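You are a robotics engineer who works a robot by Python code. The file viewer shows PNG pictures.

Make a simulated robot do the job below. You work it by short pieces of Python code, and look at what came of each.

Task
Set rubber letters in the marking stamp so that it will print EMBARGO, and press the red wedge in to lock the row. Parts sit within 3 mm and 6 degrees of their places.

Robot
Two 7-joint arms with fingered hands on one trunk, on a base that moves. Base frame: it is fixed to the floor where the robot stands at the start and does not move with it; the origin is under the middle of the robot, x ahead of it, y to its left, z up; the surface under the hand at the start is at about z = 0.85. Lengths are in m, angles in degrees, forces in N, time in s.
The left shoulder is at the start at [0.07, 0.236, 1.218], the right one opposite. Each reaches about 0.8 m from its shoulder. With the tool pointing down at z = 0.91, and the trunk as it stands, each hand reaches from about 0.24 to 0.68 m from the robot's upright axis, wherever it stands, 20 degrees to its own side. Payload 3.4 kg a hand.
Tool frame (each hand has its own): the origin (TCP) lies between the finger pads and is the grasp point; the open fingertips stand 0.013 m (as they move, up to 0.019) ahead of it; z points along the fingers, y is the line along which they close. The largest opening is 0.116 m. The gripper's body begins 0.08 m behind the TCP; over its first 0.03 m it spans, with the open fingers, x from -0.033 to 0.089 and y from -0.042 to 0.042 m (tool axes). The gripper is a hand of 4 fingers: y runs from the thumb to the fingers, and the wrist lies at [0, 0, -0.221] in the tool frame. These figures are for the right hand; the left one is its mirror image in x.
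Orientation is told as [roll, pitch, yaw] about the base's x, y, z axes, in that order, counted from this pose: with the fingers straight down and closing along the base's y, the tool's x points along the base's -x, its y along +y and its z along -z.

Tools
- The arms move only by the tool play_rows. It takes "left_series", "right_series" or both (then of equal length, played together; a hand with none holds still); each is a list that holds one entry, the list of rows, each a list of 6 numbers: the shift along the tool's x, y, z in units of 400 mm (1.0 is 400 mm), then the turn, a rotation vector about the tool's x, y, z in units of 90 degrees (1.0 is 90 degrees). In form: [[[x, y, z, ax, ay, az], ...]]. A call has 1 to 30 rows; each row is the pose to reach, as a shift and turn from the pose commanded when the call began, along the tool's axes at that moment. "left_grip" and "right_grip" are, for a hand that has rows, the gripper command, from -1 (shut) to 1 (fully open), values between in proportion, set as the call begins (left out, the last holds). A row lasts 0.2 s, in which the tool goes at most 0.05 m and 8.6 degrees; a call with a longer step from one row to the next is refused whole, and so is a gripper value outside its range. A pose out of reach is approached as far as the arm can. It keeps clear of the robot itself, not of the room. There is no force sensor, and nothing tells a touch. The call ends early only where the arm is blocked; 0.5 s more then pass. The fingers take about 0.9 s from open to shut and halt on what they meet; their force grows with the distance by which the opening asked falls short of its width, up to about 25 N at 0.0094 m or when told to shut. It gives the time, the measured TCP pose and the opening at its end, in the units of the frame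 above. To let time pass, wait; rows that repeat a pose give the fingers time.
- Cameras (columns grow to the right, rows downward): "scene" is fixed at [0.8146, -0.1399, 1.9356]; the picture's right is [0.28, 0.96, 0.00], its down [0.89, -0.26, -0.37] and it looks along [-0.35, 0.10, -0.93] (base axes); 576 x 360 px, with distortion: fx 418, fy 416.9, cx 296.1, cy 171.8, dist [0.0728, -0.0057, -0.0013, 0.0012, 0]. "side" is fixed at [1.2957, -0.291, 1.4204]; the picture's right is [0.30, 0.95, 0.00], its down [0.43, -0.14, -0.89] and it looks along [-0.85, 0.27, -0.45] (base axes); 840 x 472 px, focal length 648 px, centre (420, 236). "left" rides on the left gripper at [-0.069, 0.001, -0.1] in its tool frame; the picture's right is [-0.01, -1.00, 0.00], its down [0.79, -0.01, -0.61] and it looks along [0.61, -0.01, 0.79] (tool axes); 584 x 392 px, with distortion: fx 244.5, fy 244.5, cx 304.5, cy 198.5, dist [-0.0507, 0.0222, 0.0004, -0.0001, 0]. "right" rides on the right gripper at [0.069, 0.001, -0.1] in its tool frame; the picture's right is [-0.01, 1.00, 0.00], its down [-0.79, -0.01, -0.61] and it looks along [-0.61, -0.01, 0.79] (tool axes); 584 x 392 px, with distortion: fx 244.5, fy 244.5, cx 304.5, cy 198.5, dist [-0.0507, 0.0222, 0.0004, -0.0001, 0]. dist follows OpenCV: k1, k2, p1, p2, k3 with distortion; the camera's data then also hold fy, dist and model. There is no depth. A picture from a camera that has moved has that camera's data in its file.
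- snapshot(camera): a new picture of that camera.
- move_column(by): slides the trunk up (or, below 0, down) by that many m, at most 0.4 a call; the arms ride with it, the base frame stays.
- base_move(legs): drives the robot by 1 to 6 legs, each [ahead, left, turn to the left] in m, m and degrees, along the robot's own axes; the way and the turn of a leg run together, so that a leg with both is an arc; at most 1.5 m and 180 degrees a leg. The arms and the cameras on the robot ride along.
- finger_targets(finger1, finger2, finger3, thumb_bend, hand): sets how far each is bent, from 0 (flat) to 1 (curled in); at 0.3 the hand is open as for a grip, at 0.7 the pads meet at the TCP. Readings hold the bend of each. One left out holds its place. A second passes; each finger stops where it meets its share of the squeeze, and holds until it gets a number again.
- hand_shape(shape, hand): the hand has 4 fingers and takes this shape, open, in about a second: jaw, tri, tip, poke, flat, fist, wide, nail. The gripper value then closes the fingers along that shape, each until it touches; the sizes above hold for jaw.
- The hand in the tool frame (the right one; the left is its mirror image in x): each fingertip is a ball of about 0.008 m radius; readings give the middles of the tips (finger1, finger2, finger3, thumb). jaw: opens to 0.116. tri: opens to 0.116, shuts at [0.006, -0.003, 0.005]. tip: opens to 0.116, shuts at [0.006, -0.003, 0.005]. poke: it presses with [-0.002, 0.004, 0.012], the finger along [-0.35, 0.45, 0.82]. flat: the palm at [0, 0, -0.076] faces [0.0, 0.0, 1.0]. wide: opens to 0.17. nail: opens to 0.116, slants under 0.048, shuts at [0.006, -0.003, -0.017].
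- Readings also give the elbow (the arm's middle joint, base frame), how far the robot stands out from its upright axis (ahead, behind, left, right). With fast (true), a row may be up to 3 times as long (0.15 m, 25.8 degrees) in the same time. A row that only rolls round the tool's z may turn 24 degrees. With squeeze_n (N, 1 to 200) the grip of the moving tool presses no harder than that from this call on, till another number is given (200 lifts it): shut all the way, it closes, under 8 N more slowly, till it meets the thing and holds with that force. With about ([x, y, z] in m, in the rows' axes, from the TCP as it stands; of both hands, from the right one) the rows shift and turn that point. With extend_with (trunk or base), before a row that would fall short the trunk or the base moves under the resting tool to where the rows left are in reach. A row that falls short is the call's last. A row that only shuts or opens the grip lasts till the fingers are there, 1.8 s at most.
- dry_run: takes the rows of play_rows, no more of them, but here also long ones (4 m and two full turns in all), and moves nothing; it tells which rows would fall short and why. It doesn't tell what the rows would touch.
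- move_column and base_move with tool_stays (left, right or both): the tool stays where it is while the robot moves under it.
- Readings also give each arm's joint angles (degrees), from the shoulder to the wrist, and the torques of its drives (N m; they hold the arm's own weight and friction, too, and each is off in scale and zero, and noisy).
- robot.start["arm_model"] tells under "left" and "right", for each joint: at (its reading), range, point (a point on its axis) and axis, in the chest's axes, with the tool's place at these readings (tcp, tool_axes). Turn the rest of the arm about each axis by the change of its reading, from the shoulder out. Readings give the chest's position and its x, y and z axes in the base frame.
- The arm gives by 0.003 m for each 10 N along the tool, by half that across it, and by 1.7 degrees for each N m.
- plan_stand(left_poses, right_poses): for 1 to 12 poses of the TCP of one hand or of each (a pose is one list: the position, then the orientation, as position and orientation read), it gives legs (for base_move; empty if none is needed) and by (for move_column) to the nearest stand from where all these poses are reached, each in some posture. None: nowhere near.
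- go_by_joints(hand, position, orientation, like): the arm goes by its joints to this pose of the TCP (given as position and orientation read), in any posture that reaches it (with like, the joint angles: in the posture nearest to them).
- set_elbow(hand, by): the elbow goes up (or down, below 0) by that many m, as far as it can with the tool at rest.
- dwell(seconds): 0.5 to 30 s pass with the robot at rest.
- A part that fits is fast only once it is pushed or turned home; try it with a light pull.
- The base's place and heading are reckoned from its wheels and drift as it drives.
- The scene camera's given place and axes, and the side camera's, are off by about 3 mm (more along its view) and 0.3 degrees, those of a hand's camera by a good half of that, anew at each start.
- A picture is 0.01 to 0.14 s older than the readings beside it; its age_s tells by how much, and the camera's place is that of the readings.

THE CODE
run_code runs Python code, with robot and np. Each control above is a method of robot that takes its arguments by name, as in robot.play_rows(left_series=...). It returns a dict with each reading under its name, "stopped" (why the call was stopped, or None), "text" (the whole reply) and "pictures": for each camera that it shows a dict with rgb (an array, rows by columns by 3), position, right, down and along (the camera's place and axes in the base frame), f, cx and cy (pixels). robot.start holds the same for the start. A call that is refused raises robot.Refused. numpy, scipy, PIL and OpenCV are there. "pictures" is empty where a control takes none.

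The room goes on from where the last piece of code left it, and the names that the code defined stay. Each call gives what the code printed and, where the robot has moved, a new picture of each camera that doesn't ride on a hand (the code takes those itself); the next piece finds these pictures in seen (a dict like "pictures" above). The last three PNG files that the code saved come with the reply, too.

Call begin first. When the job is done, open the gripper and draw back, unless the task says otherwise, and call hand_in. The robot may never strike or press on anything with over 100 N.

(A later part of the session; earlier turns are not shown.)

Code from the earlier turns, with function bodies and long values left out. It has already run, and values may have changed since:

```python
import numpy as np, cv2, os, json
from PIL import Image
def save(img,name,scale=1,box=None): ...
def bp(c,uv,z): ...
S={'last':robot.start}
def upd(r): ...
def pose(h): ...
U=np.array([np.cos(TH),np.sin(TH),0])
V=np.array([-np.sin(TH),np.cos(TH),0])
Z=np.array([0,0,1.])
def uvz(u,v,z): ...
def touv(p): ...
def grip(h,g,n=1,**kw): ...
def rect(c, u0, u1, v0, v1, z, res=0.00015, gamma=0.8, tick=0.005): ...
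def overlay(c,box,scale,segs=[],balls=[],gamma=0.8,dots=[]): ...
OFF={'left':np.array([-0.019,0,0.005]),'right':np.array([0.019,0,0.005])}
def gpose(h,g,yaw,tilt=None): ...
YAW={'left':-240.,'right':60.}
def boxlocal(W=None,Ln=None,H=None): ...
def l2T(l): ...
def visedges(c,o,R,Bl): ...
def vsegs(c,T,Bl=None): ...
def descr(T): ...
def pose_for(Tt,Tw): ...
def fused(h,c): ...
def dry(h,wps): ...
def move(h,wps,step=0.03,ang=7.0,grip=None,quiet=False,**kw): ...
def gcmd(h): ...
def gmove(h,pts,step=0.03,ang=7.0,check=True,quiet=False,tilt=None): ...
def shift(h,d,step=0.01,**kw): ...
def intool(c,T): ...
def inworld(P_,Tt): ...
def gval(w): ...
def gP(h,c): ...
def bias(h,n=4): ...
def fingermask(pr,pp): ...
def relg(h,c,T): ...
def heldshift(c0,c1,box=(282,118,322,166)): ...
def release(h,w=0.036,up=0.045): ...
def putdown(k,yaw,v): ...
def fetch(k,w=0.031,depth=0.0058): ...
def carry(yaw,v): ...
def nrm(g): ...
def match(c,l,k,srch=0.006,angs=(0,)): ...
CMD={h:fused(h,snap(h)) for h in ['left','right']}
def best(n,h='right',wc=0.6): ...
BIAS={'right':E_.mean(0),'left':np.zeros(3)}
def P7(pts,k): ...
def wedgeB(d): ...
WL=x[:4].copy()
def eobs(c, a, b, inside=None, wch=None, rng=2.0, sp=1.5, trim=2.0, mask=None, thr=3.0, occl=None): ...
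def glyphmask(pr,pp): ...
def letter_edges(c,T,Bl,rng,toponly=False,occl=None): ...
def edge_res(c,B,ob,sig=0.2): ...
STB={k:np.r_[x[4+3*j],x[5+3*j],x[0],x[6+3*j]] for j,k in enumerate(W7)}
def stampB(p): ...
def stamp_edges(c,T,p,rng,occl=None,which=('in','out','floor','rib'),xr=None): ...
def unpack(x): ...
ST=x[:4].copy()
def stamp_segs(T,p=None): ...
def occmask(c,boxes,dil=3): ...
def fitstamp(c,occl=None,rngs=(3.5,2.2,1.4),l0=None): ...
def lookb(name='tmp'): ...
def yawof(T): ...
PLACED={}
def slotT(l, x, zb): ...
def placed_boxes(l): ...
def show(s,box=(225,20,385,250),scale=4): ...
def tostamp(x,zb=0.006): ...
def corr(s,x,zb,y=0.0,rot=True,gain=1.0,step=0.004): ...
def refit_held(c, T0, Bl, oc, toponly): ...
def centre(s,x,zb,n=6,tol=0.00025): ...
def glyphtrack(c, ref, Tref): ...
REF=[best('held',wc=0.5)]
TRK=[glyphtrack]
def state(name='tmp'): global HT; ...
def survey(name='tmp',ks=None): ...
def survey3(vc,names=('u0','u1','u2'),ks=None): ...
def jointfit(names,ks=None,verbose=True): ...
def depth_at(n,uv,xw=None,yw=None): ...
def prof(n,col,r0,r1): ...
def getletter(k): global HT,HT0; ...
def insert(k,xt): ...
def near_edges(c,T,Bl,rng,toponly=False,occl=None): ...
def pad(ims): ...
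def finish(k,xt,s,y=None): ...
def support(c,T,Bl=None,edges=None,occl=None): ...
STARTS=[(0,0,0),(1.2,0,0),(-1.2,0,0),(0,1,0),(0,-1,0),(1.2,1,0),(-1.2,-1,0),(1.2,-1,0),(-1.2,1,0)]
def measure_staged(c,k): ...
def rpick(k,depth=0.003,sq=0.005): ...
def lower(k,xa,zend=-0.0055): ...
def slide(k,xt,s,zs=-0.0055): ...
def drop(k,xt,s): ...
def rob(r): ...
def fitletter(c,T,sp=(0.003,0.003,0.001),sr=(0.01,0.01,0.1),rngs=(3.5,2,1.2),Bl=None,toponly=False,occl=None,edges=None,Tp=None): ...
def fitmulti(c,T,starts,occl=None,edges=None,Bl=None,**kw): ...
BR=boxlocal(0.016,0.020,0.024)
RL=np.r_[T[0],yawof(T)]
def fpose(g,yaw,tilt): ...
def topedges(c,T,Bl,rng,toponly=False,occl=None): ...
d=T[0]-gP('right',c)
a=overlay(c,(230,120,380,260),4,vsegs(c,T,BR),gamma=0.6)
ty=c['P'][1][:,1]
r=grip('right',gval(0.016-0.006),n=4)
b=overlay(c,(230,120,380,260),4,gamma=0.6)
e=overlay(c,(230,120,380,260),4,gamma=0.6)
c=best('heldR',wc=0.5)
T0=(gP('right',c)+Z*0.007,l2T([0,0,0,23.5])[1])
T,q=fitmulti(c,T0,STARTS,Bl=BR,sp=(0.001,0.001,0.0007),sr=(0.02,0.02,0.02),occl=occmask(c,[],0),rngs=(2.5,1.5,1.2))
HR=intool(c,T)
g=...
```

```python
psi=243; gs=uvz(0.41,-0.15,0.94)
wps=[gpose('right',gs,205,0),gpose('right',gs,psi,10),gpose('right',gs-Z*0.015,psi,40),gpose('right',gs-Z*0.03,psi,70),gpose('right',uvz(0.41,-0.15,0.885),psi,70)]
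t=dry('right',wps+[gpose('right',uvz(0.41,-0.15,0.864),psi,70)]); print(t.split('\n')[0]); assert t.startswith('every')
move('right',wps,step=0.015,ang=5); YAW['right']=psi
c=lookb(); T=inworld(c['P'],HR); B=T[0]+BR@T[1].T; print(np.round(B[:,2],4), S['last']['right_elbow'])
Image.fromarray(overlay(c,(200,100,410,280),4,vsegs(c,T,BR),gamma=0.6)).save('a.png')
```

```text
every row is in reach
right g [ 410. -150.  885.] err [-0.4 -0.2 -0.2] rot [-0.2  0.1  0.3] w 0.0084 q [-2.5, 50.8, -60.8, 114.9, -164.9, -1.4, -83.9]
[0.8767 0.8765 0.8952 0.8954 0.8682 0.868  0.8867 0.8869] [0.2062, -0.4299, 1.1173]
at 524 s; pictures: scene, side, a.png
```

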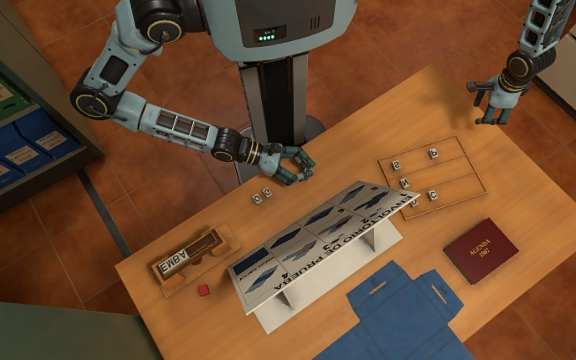

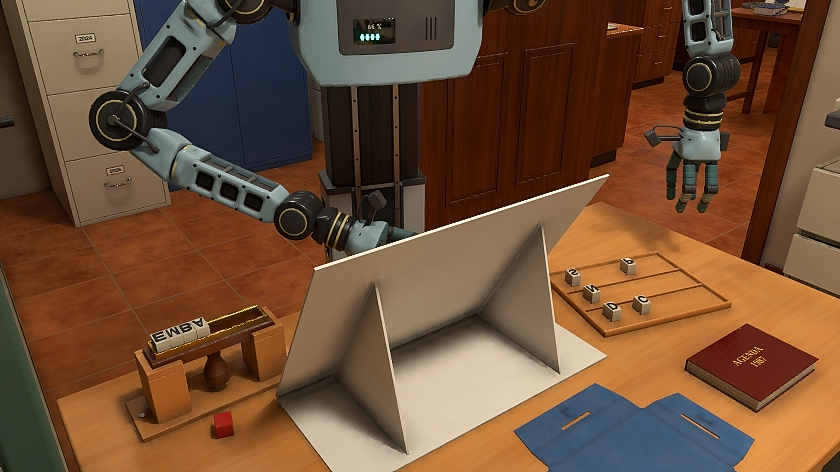

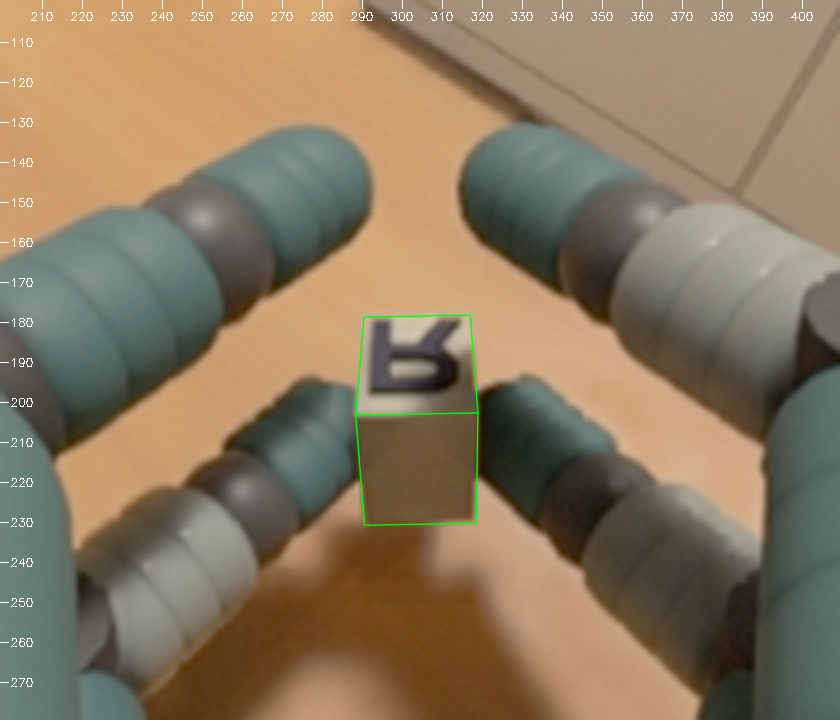

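```python
shift('right',-Z*0.0172,step=0.005)
c=lookb(); T=inworld(c['P'],HR); B=T[0]+BR@T[1].T; print(np.round(B[:,2],4))
a=overlay(c,(230,130,380,270),4,vsegs(c,T,BR),gamma=0.6)
grip('right',gval(0.034),n=4)
c=lookb(); b=overlay(c,(230,130,380,270),4,gamma=0.6)
shift('right',Z*0.04,step=0.01)
c=lookb(); e=overlay(c,(230,150,380,290),4,gamma=0.6)
Image.fromarray(np.hstack([a,b,e])).save('a.png')
```

```text
right g [ 410.  -150.   867.8] err [ 0.   1.  -0.5] rot [-0.2  0.1  0.2] w 0.0083 q [-1.7, 49.0, -62.3, 110.9, -165.0, -3.6, -84.4]
[0.8595 0.8592 0.8779 0.8782 0.851  0.8508 0.8695 0.8697]
right g [ 410.  -150.   907.8] err [-2.2  0.4 -0.6] rot [-0.3  0.2  0.3] w 0.0345 q [-3.7, 52.7, -58.7, 120.0, -163.8, 1.9, -84.1]
at 528 s; pictures: scene, side, a.png
```

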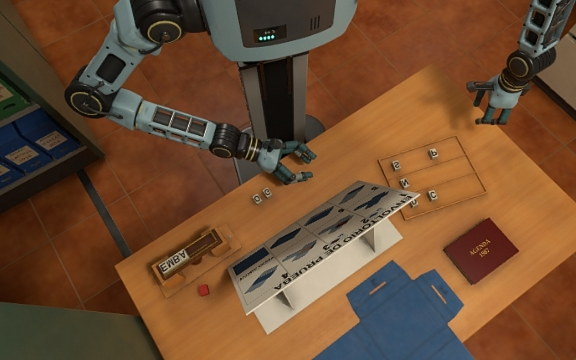

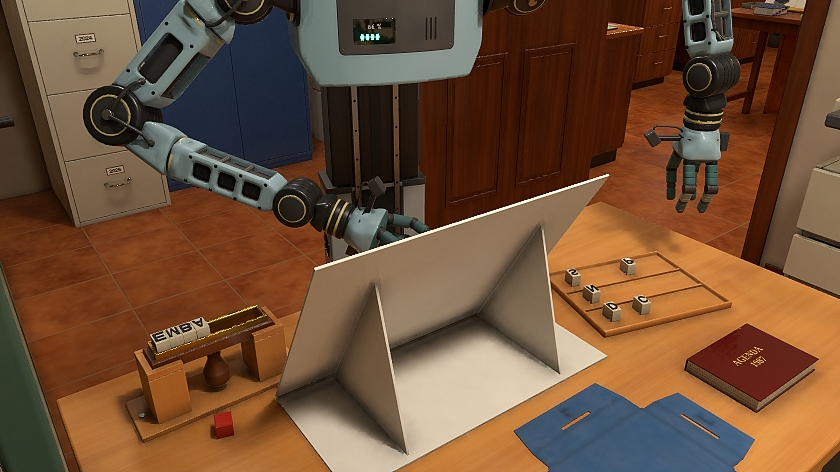

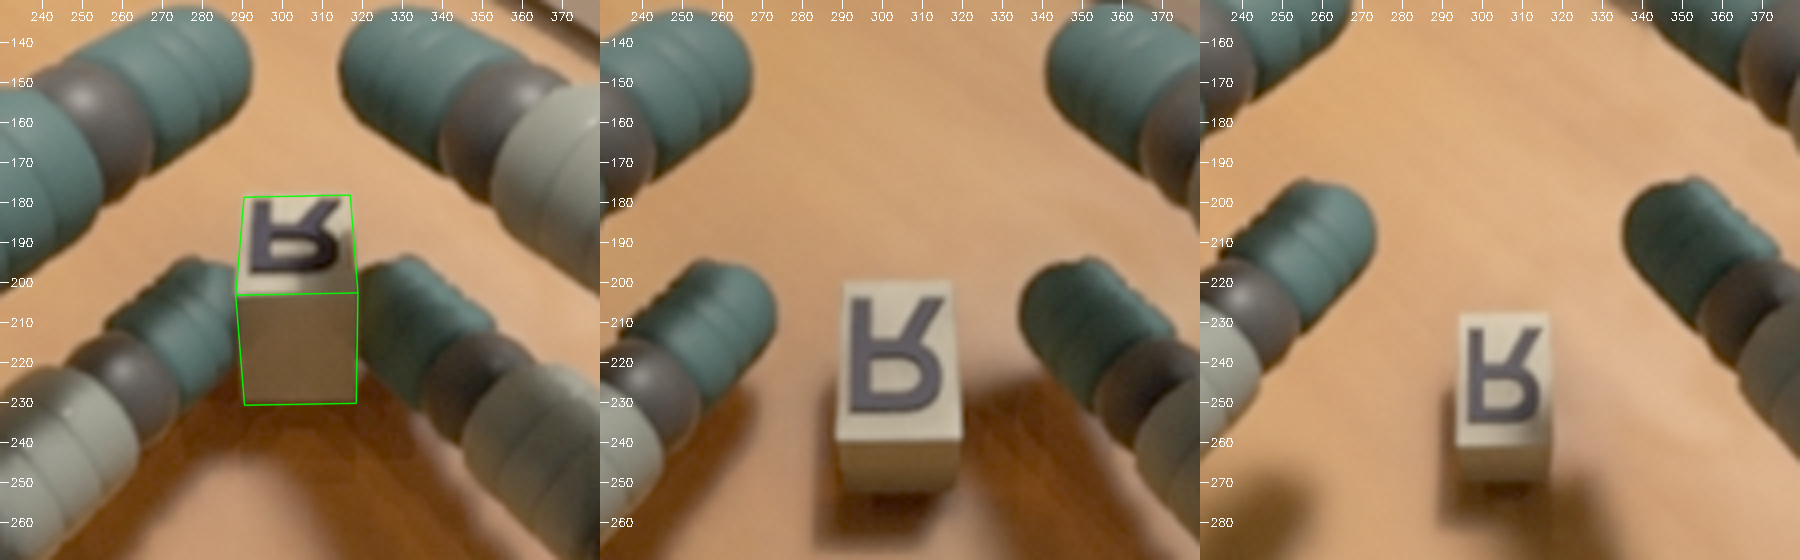

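```python
c=lookb(); X=bp(c,(305.5,244),0.8704); l=np.r_[X,243.]
T,q=fitmulti(c,l2T(l),STARTS,sp=(0.003,0.003,0.0006),sr=(0.005,0.005,0.06),rngs=(3,2,1.2)); print(descr(T),q)
STB['R']=np.r_[T[0][:2],0.8704,yawof(T)%360]
gs=uvz(0.41,-0.15,0.94)
wps=[gpose('right',gs,psi,70),gpose('right',gs,psi,40),gpose('right',gs,psi,0)]
t=dry('right',wps); print(t.split('\n')[0]); assert t.startswith('every')
move('right',wps,step=0.015,ang=5)
OFF['right']=np.array([0.019,0,0.005])
for yw in (STB['R'][3]+90,STB['R'][3]-90):
    print(yw,dry('right',[gpose('right',STB['R'][:3]+Z*0.06,(psi+yw)/2,-10),gpose('right',STB['R'][:3]+Z*0.06,yw),gpose('right',STB['R'][:3]-Z*0.006,yw)]).split('\n')[0])
```

```text
uvz [ 403.9 -155.1  870.3] yaw -116.8 tilt(about rt,up) 0.0 -0.0 (75, 0.09, 0.1, 59)
every row is in reach
right g [ 410. -150.  940.] err [-3.   1.2 -0.4] rot [-0.2  0.1  0. ] w 0.0345 q [37.9, 15.9, -71.5, 112.2, -137.5, 106.2, -72.2]
333.1554919195145 every row is in reach
153.15549191951447 every row is in reach
at 532 s; pictures: scene, side
```

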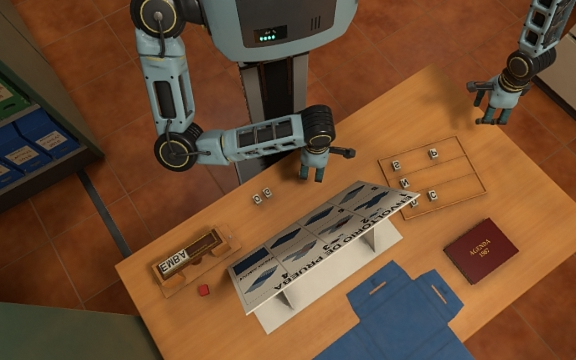

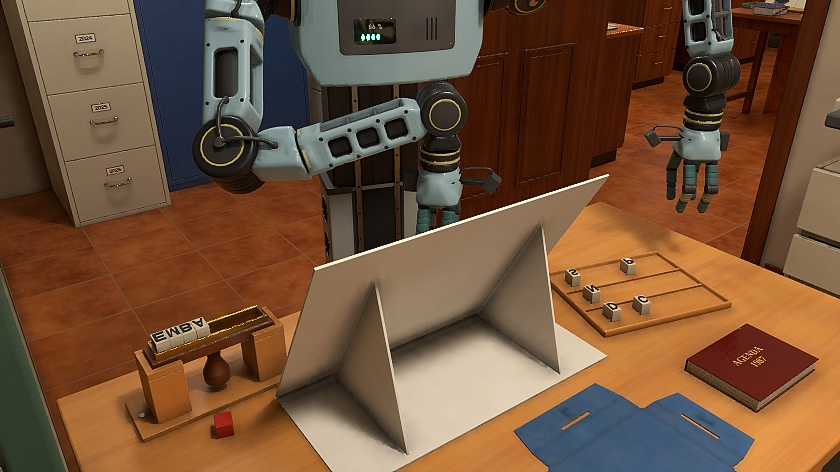

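```python
r=upd(robot.set_elbow(hand='right',by=0.12)); print(r['right_elbow'],r['right_joint angles'],(pose('right')[0]-CMD['right'][0])*1e3)
ZTOP=0.8704
def measure_staged(c,k):
    others=[l2T(STB[j])[0]+boxlocal()@l2T(STB[j])[1].T for j in STB if j!=k and STB[j][:3]@V<STB[k][:3]@V]
    return fitmulti(c,l2T(STB[k]),STARTS,occl=occmask(c,others,2),sp=(0.0015,0.0015,0.0005),sr=(0.005,0.005,0.015),rngs=(2.5,1.5,1.2))
def rpick(k,depth=0.0038,sq=0.006):
    h='right'; ims=[]
    c=lookb(); T,q=measure_staged(c,k); T0=T; d=T[0]-Z*depth-gP(h,c); yaw=yawof(T)+90; yaw+=360*round((YAW[h]-yaw)/360)
    print('  hover',descr(T),q); assert abs(T[0][2]-ZTOP)<0.0012 and np.linalg.norm(T[0]-STB[k][:3])<0.004
    g=gcmd(h)+d
    gmove(h,[(np.r_[g[:2],gcmd(h)[2]-0.004],yaw),(g+Z*0.0003,yaw)],step=0.006,check=False,quiet=True)
    for i in range(3):
        c=lookb(); T,q=fitmulti(c,T0,STARTS[:5],sp=(0.001,0.001,0.0004),sr=(0.005,0.005,0.01),edges=near_edges,rngs=(2.5,1.5,1.2)); d=T[0]-Z*depth-gP(h,c); print('  offset',np.round(touv(d)*1e3,2),q)
        dl=T[1].T@d
        if (abs(dl[1])<0.0005 and abs(dl[0])<0.001 and abs(d[2])<0.0008) or i==2: break
        shift(h,d*0.7,quiet=True)
    ims.append(overlay(c,(245,90,365,190),4,vsegs(c,T),gamma=0.6)); Tt=intool(c,T)
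    assert abs(gP(h,c)[2]-(ZTOP-depth))<0.0015
    r=grip(h,gval(0.024-sq),n=4)
    shift(h,Z*0.03,step=0.01,quiet=True); upd(robot.dwell(seconds=0.5))
    c=lookb('held'); T,q=fitmulti(c,inworld(c['P'],Tt),STARTS,sp=(0.0008,0.001,0.0005),sr=(0.02,0.02,0.02),rngs=(2.5,1.5,1.2))
    print('held',descr(T),q,'rel',np.round(touv(T[0]-gP(h,c))*1e3,2),r['right_grip_width'])
    ims.append(overlay(c,(245,90,365,190),4,vsegs(c,T),gamma=0.6))
    STB.pop(k)
    return intool(c,T),np.hstack(ims)
yw=STB['R'][3]+90
gmove('right',[(STB['R'][:3]+Z*0.06,(psi+yw)/2)],tilt=-10,quiet=True)
gmove('right',[(STB['R'][:3]+Z*0.06,yw),(STB['R'][:3]+Z*0.018,yw)])
HT0,im=rpick('R',depth=0.0055); REF[0]=best('held',wc=0.5)
Image.fromarray(im).save('a.png')
```

```text
[0.4595, -0.2925, 1.2263] [72.6, 17.8, -101.8, 112.1, -112.2, 81.0, -55.0] [-0.9084  0.6775 -1.4   ]
right g [ 403.9 -155.1  888.4] err [-0.1  3.1 -0.1] rot [-0.4 -0.  -0.2] w 0.0346 q [82.6, 5.0, -124.0, 113.5, -124.6, 79.1, -122.4]
  hover uvz [ 404.1 -155.3  870.4] yaw -116.7 tilt(about rt,up) 0.0 -0.0 (100, 0.15, 0.1, 63)
  offset [-0.01  0.34 -0.73] (88, 0.2, 0.7, 42)
held uvz [ 403.  -156.4  899.5] yaw -115.7 tilt(about rt,up) 0.2 0.3 (108, 0.17, 0.4, 55) rel [-0.24  0.01  4.87] 0.0202
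at 544 s; pictures: scene, side, a.png
```

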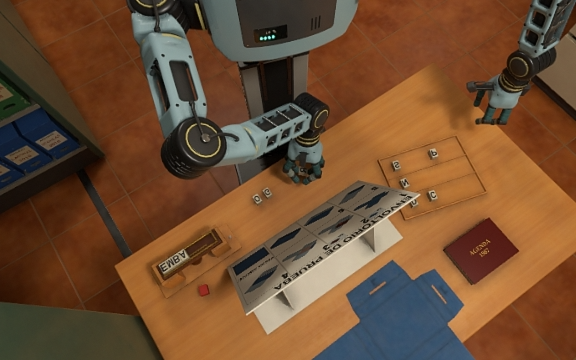

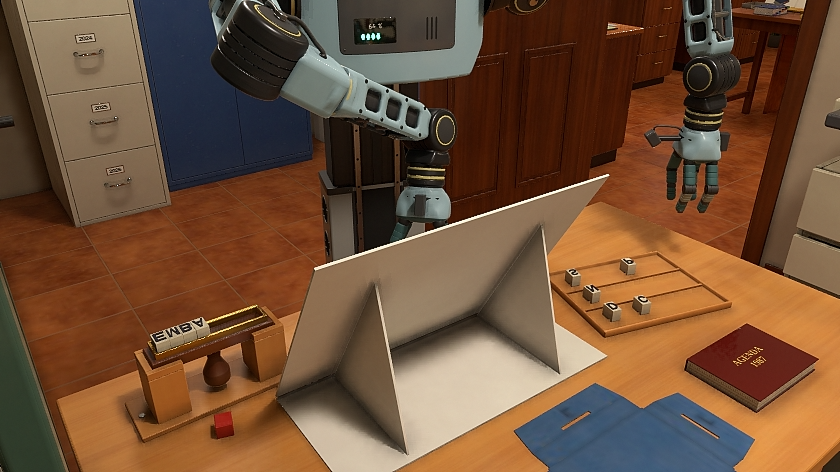

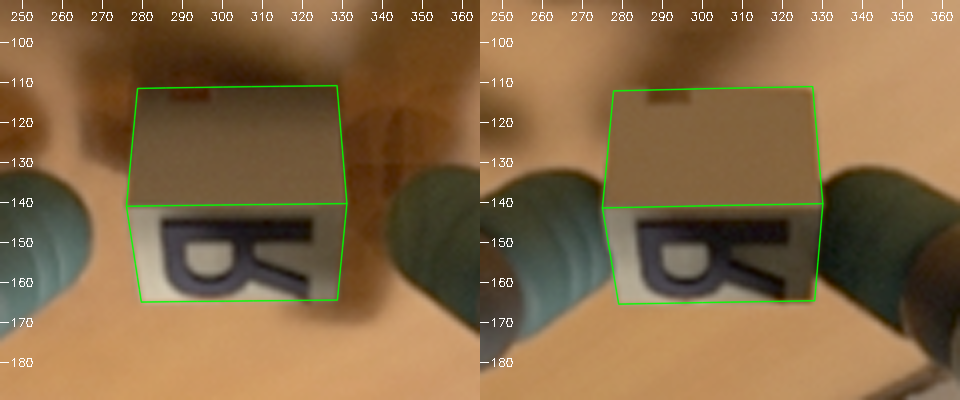

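```python
def stillheld():
    c=lookb(); d,sc_=TRK[0](c,REF[0],inworld(REF[0]['P'],HT0)); print('  in hand: slip',d,round(sc_,2)); assert sc_>0.55 and np.abs(d).max()<3
HT=HT0
gs=uvz(0.39,-0.17,0.925)
gmove('right',[(gs,220)],quiet=True,ang=6); stillheld()
gmove('right',[(uvz(0.39,-0.2,0.925),108.9)],quiet=True,ang=6); stillheld()
def tostamp(x,zb=0.006):
    g=gcmd('right')
    gmove('right',[(np.r_[g[:2],0.93],108.9),(uvz(0.41,-0.31,0.995),108.9),(uvz(0.433,-0.5097-x,0.995),108.9)],quiet=True,step=0.02)
    stillheld()
    P_=pose_for(HT0,slotT(ST,x,zb)); P_=(P_[0]-BIAS['right'],P_[1])
    move('right',[P_],step=0.01)
s=lower('R',-0.009)
s,ims=slide('R',-0.0055,s)
Image.fromarray(pad(ims)).save('b.png')
```

```text
in hand: slip [0.875 0.125] 0.89
  in hand: slip [ 0.375 -0.125] 0.8
  in hand: slip [ 0.  -0.5] 0.91
right g [ 433.8 -499.9  969. ] err [-0.4 -0.2  0.8] rot [-0.1 -0.2 -0. ] w 0.0186 q [60.1, 71.2, -74.8, 95.6, -80.9, 75.8, 1.8]
  bottom [-8.57 -1.56  5.11] top [-8.6  -1.64 25.11] rot [ 0.2 -0.1  0.1] | st [0.9 0.4 0.1] (143, 0.16) slip px [ 0.875 -0.75 ] 0.91
  bottom [-9.99  0.35  2.34] top [-10.04   0.28  22.34] rot [ 0.2 -0.1  0.1] | st [ 0.6 -0.1 -0.2] (155, 0.16) slip px [ 0.5 -0.5] 0.91
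  bottom [-9.    0.06  1.88] top [-9.05 -0.01 21.88] rot [ 0.2 -0.1  0.1] | st [ 0.6 -0.  -0. ] (152, 0.17) slip px [ 0.25 -0.5 ] 0.91
  bottom [-10.02  -0.11  -2.6 ] top [-10.06  -0.18  17.4 ] rot [ 0.2 -0.1  0.1] | st [ 0.2 -0.4 -0.5] (170, 0.21) slip px [ 1.375 -0.625] 0.9
  bottom [-9.57  0.28 -5.67] top [-9.61  0.2  14.33] rot [ 0.2 -0.1  0.1] | st [ 0.3 -0.4 -0.1] (167, 0.14) slip px [ 0.75 -1.  ] 0.91
  bottom [-5.93  0.15 -5.39] top [-5.98  0.08 14.61] rot [ 0.2 -0.1  0. ] | st [-0.2 -0.8 -0.2] (160, 0.18) slip px [ 1.    -1.125] 0.89
  bottom [-5.03 -0.07 -5.16] top [-5.09 -0.13 14.84] rot [ 0.2 -0.2  0.1] | st [ 0.2 -0.3 -0. ] (154, 0.16) slip px [ 0.5   -0.875] 0.9
at 567 s; pictures: scene, side, b.png
```

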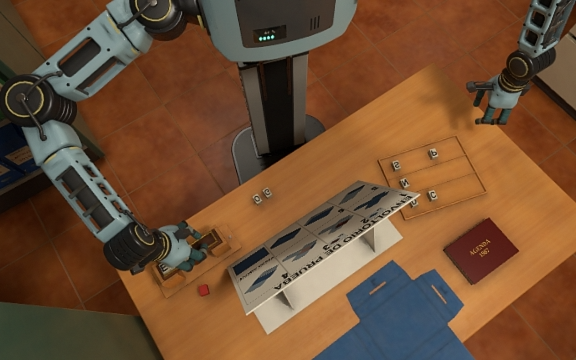

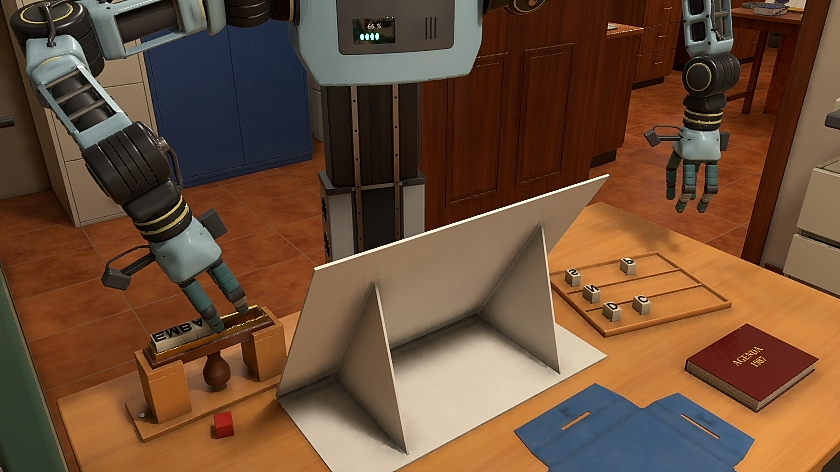

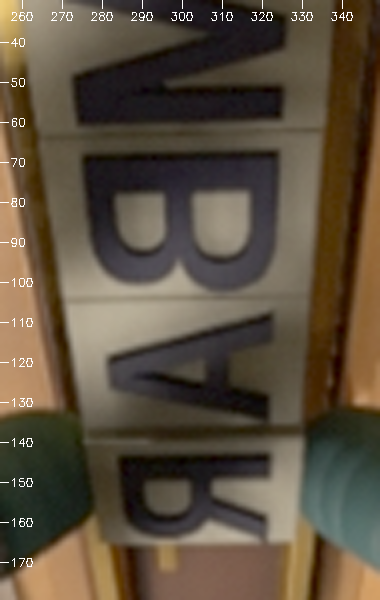

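```python
ims0=drop('R',-0.0055,s)
im=getletter('G')
Image.fromarray(pad(ims0+[im])).save('b.png')
```

```text
bottom [-4.66 -0.37 -6.26] top [-4.71 -0.44 13.74] rot [ 0.2 -0.1  0.1] | st [ 0.8 -0.1 -0.4] (153, 0.17) slip px [ 0.625 -0.375] 0.9
    B xyz [28.12  0.19 12.  ] 0.77
    A xyz [12.08  0.3  12.  ] 0.78
    R xyz [-3.78 -0.   12.  ] 0.78
   stamp [0.3 0.2 0.5] (240, 0.21)
  hover uvz [ 389.9 -265.   870.3] yaw 19.6 tilt(about rt,up) 0.0 -0.1 (74, 0.24, 0.2, 40)
  offset [-0.76 -0.13  0.22] (70, 0.16, 0.6, 46)
  offset [-0.55  0.05  0.3 ] (74, 0.21, 0.8, 40)
  offset [ 0.43  1.12 -0.5 ] (74, 0.19, 1.2, 45)
held uvz [ 389.9 -263.9  899.8] yaw 19.9 tilt(about rt,up) -0.1 -0.3 (89, 0.22, 0.5, 51) rel [-0.18  1.11  3.27] 0.0198
at 581 s; pictures: scene, side, b.png
```

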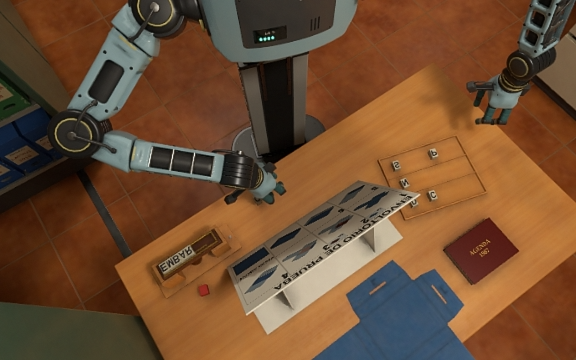

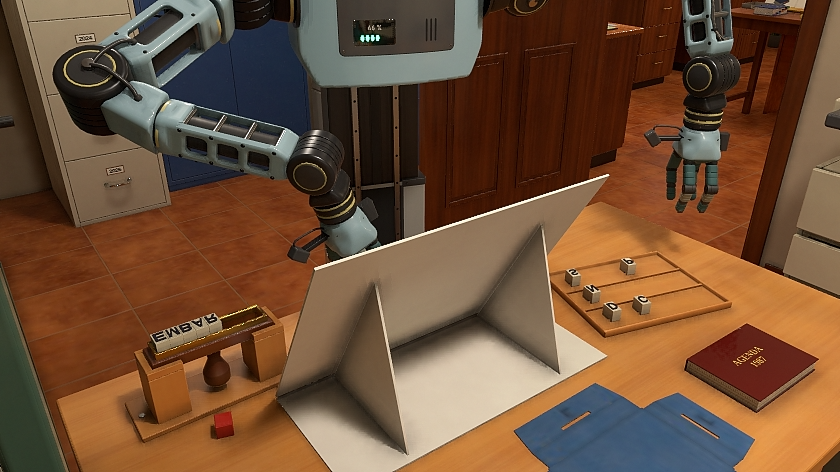

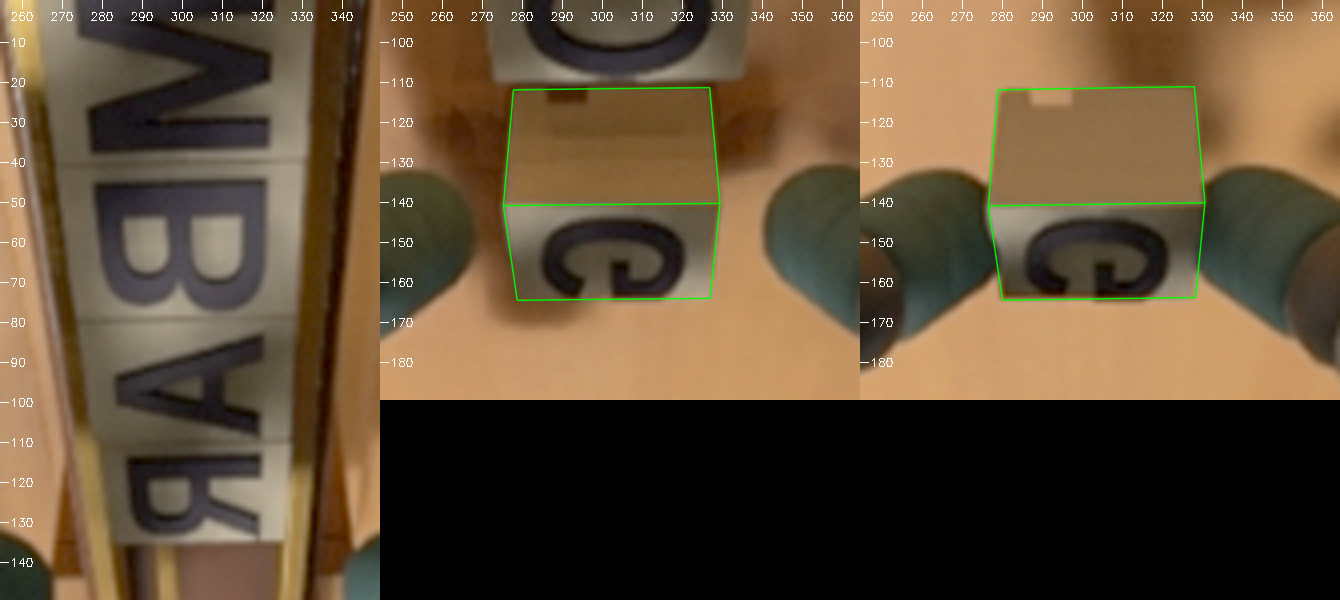

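```python
s=lower('G',-0.025)
s,ims=slide('G',-0.0213,s)
ims0=drop('G',-0.0215,s)
im=getletter('O')
Image.fromarray(pad(ims+ims0+[im[:,480:]])).save('b.png')
```

```text
in hand: slip [ 0.25 -0.25] 0.89
right g [ 434.2 -485.2  970.6] err [-1.3  0.5  0.9] rot [-0.   0.1  0. ] w 0.0191 q [61.1, 70.6, -75.8, 97.3, -80.6, 76.0, 3.8]
  bottom [-25.88  -0.94   5.82] top [-25.88  -0.91  25.82] rot [-0.1  0.   0. ] | st [ 0.1 -0.3 -0.4] (108, 0.08) slip px [ 0.25  -0.375] 0.86
  bottom [-24.99   0.     2.82] top [-24.99   0.02  22.82] rot [-0.1  0.   0.2] | st [ 0.2 -0.4 -0.4] (114, 0.1) slip px [ 0.25  -0.375] 0.87
  bottom [-25.6    0.26  -2.32] top [-25.6    0.27  17.68] rot [-0.  -0.   0.1] | st [-0.3 -0.6 -0.8] (134, 0.1) slip px [ 0.875 -0.125] 0.83
  bottom [-25.36  -0.03  -7.07] top [-25.35  -0.01  12.93] rot [-0.1  0.   0.1] | st [0.3 0.  0.6] (157, 0.12) slip px [ 0.625 -0.375] 0.86
  bottom [-21.35  -0.13  -5.41] top [-21.33  -0.13  14.59] rot [-0.  0.  0.] | st [0.1 0.3 0.2] (161, 0.12) slip px [ 0.5   -0.375] 0.86
  bottom [-21.49  -0.14  -5.6 ] top [-21.48  -0.14  14.4 ] rot [-0.   0.   0.1] | st [ 0.1  0.1 -0.1] (164, 0.14) slip px [ 0.5  -0.25] 0.86
    A xyz [12.34  0.09 12.  ] 0.76
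    R xyz [-3.72 -0.04 12.  ] 0.74
    G xyz [-19.97   0.38  12.  ] 0.84
   stamp [ 0.2 -0.1  0. ] (242, 0.16)
  hover uvz [ 388.8 -297.   870.4] yaw 19.8 tilt(about rt,up) 0.0 0.0 (82, 0.15, 0.4, 45)
  offset [ 0.26 -0.38 -1.04] (76, 0.11, 1.0, 55)
  offset [ 0.27 -0.45 -0.52] (75, 0.11, 1.5, 54)
held uvz [ 388.6 -296.4  899.9] yaw 20.3 tilt(about rt,up) -0.4 -0.0 (87, 0.12, 1.0, 62) rel [0.22 0.27 3.39] 0.02
at 603 s; pictures: scene, side, b.png
```

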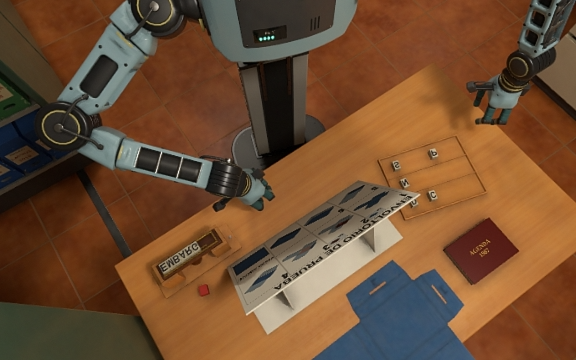

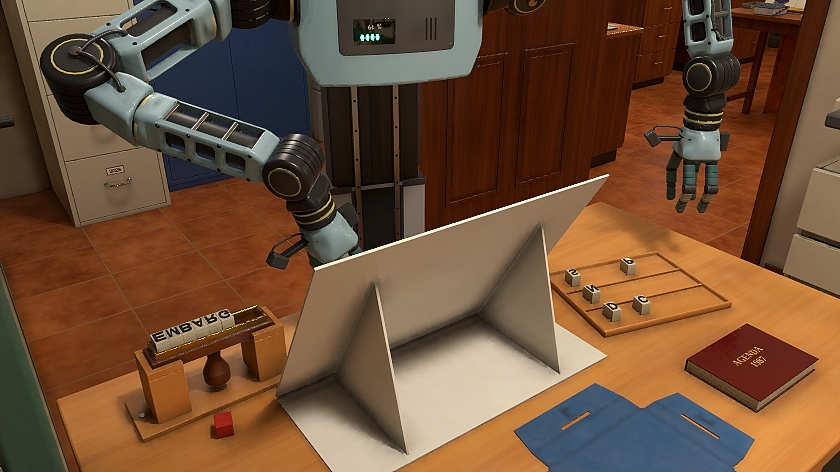

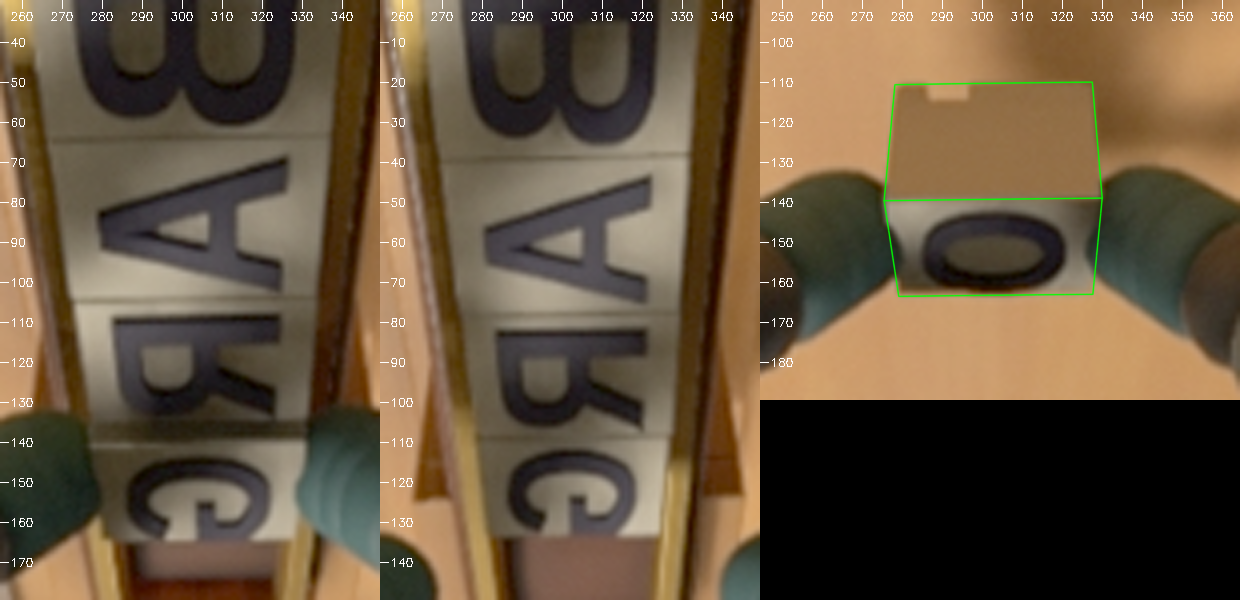

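```python
s=lower('O',-0.041)
s,ims=slide('O',-0.0372,s)
ims0=drop('O',-0.0375,s)
Image.fromarray(pad(ims+ims0)).save('b.png')
grip('right',gval(0.07),n=3)
cs,ls,out=survey3(-0.47,ks=['R','G','O'])
gmove('right',[(uvz(0.433,-0.51,0.995),108.9)],tilt=35,quiet=True); c=lookb('top1')
l,q=fitstamp(c,occmask(c,placed_boxes(ST),3)); print(touv(l[:3])*1e3,q)
c0=cs[0]
Image.fromarray(np.vstack([rect(c,0.411,0.456,-0.590,-0.425,l[2]+0.012,0.00013,gamma=0.65),rect(c0,0.411,0.456,-0.590,-0.425,ls[0][2]+0.012,0.00013,gamma=0.65),rect(c0,0.411,0.456,-0.590,-0.425,ls[0][2],0.00013,gamma=0.65)])).save('a.png'); print(touv(ls[0][:3])*1e3)
```

```text
in hand: slip [ 0.375 -0.5  ] 0.91
right g [ 433.8 -468.3  970.5] err [-1.8  0.8  0.9] rot [-0.1  0.3 -0.1] w 0.0191 q [64.4, 70.8, -79.9, 100.8, -80.8, 74.4, 7.4]
  bottom [-41.97  -1.15   5.82] top [-42.01  -1.09  25.82] rot [-0.2 -0.1 -0.2] | st [ 0.3 -0.  -0.1] (98, 0.05) slip px [ 0.25 -0.25] 0.91
  bottom [-41.18  -0.1    2.02] top [-41.21  -0.02  22.02] rot [-0.2 -0.1 -0.2] | st [ 0.2 -0.   0.1] (89, 0.08) slip px [ 0.375 -0.375] 0.91
  bottom [-40.79   0.27  -2.02] top [-40.84   0.33  17.98] rot [-0.2 -0.1 -0.2] | st [-0.2  0.   0. ] (85, 0.07) slip px [ 0.625 -0.25 ] 0.89
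  bottom [-41.14  -0.36  -5.57] top [-41.17  -0.3   14.43] rot [-0.2 -0.1 -0.2] | st [ 0.3 -0.  -0. ] (93, 0.07) slip px [ 0.625 -0.625] 0.89
  bottom [-33.93  -0.14  -6.51] top [-33.95  -0.06  13.49] rot [-0.2 -0.1  0. ] | st [0.2 2.8 0.2] (117, 0.09) slip px [ 0.625 -0.625] 0.89
  bottom [-33.65  -0.09  -6.45] top [-33.68  -0.02  13.55] rot [-0.2 -0.1 -0. ] | st [ 0.2  3.  -0. ] (123, 0.08) slip px [ 0.625 -1.   ] 0.89
    R xyz [-3.52 -0.03 12.  ] 0.75
    G xyz [-19.91   0.4   12.  ] 0.82
    O xyz [-36.29   0.15  12.  ] 0.8
   stamp [ 0.5 -0.  -0.2] (170, 0.1)
    R top xyz [-3.96 -0.03 11.06] [0.03, 0.03]
    G top xyz [-20.36   0.43  11.42] [0.03, 0.04, 0.07]
    O top xyz [-36.79   0.17  11.35] [0.03, 0.04, 0.01]
[ 433.5371 -509.9435  949.162 ] (201, 0.09)
[ 432.825  -509.4745  948.6539]
at 625 s; pictures: scene, side, b.png, a.png
```

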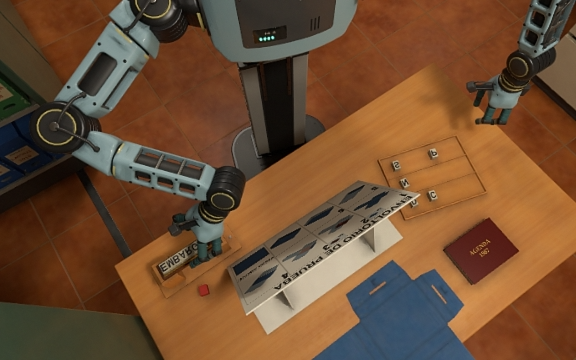

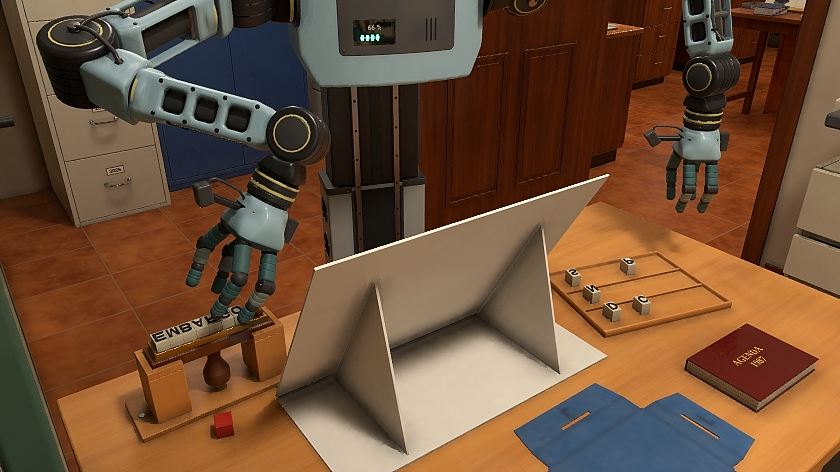

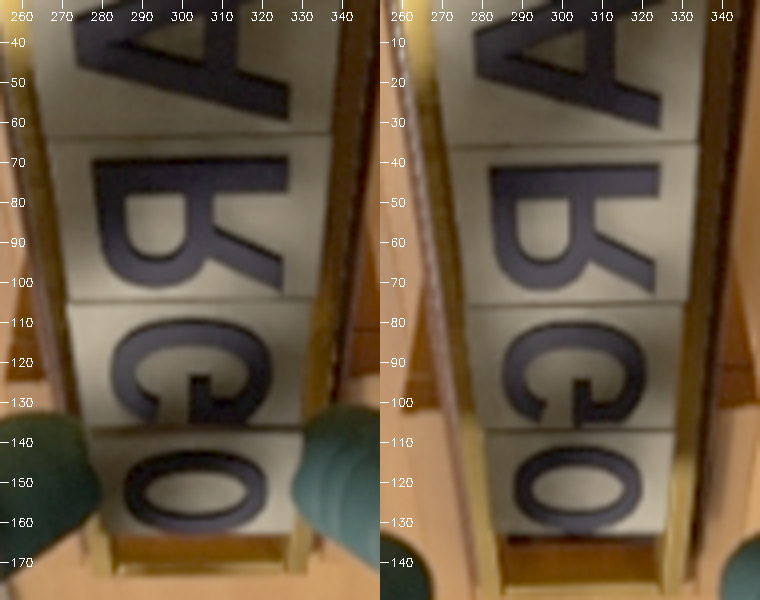

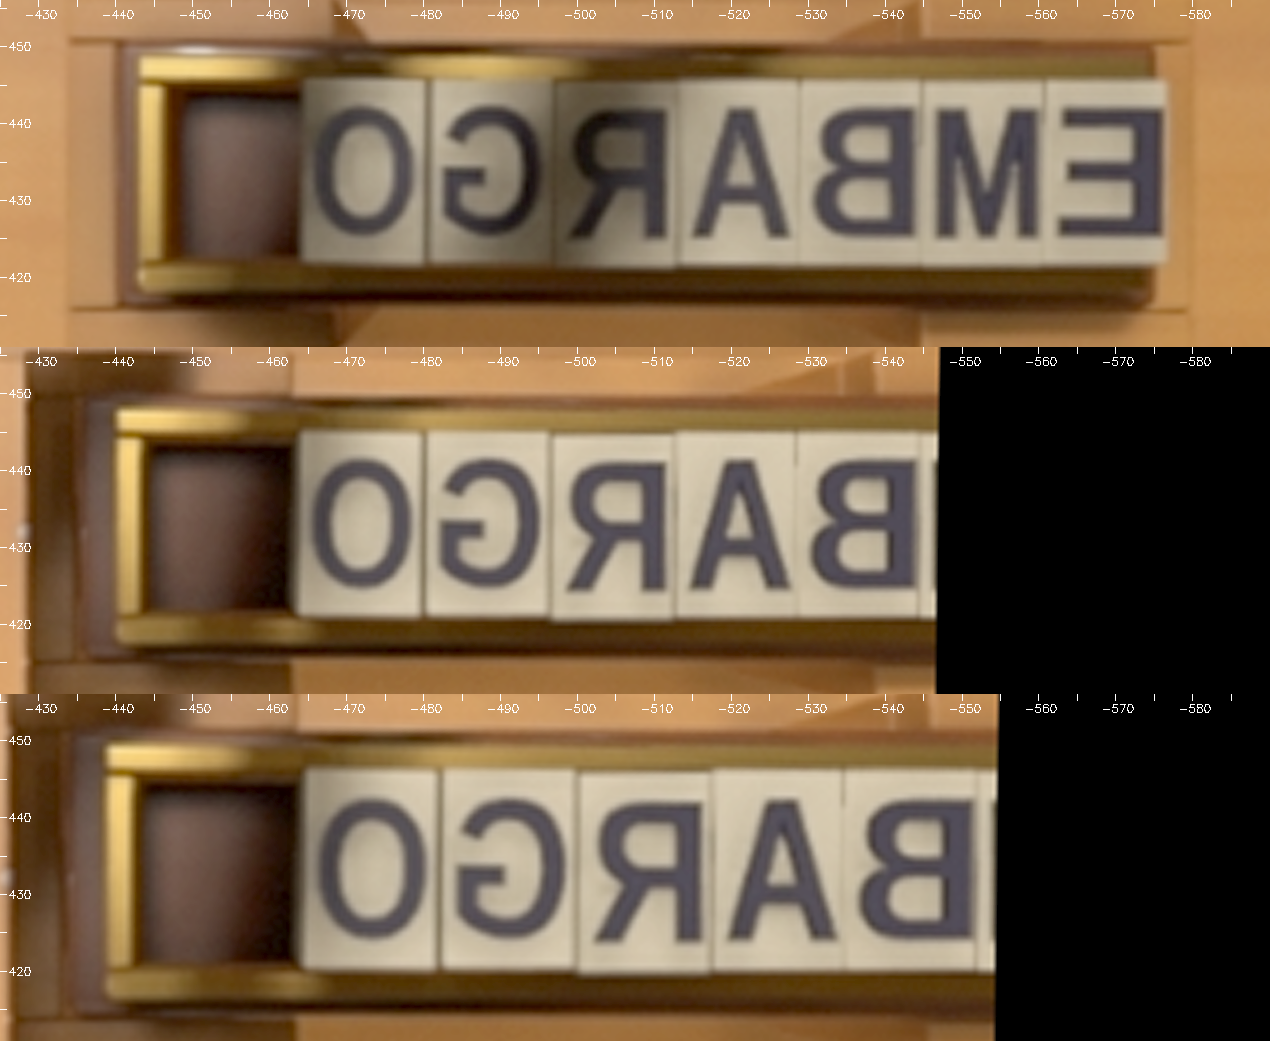

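```python
PLACED.update(E=0.0585,M=0.0425,B=0.0265,A=0.0105,R=-0.0055,G=-0.0215,O=-0.0376)
BW=boxlocal(0.0196,0.0233,0.018)
def wedge_edges(c,T,Bl,rng,toponly=False,occl=None):
    B=T[0]+Bl@T[1].T; out=[]
    for a,b in visedges(c,T[0],T[1],Bl):
        if toponly and b>=4: continue
        out+=[(a,b)+o for o in eobs(c,B[a],B[b],None,None,rng,trim=3.5,mask=fingermask,occl=occl)]
    return out
grip('right',gval(0.031),n=3)
yw=WL[3]+90
gmove('right',[(uvz(0.45,-0.52,1.02),108.9)],tilt=0,quiet=True)
gmove('right',[(WL[:3]+Z*0.14+U*0.005,yw),(WL[:3]+Z*0.06+U*0.003,yw)],quiet=True)
print(dry('right',[gpose('right',WL[:3]-Z*0.005,yw)]).split('\n')[0])
gmove('right',[(WL[:3]+Z*0.02+U*0.002,yw)],step=0.01)
c=lookb('w5'); T,q=fitmulti(c,l2T(WL),STARTS,Bl=BW,edges=wedge_edges,sp=(0.0015,0.0015,0.0005),sr=(0.005,0.005,0.02),rngs=(2.5,1.5,1.2)); print(descr(T),q,touv(T[0]-gP('right',c))*1e3)
Image.fromarray(overlay(c,(250,50,360,150),7,vsegs(c,T,BW),gamma=0.6)).save('a.png'); save(c['rgb'],'b.png',2)
```

```text
every row is in reach
right g [ 512.1 -532.7  888.1] err [ 0.  -0.1  0.9] rot [-0.1  0.3 -0.1] w 0.0319 q [58.2, 50.5, -75.7, 62.7, -82.0, 69.3, 2.5]
uvz [ 509.7 -533.1  868.2] yaw 2.2 tilt(about rt,up) -0.0 -0.0 (117, 0.17, 0.3, 69) [ -1.5557  -0.5959 -19.7538]
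at 632 s; pictures: scene, side, a.png, b.png
```

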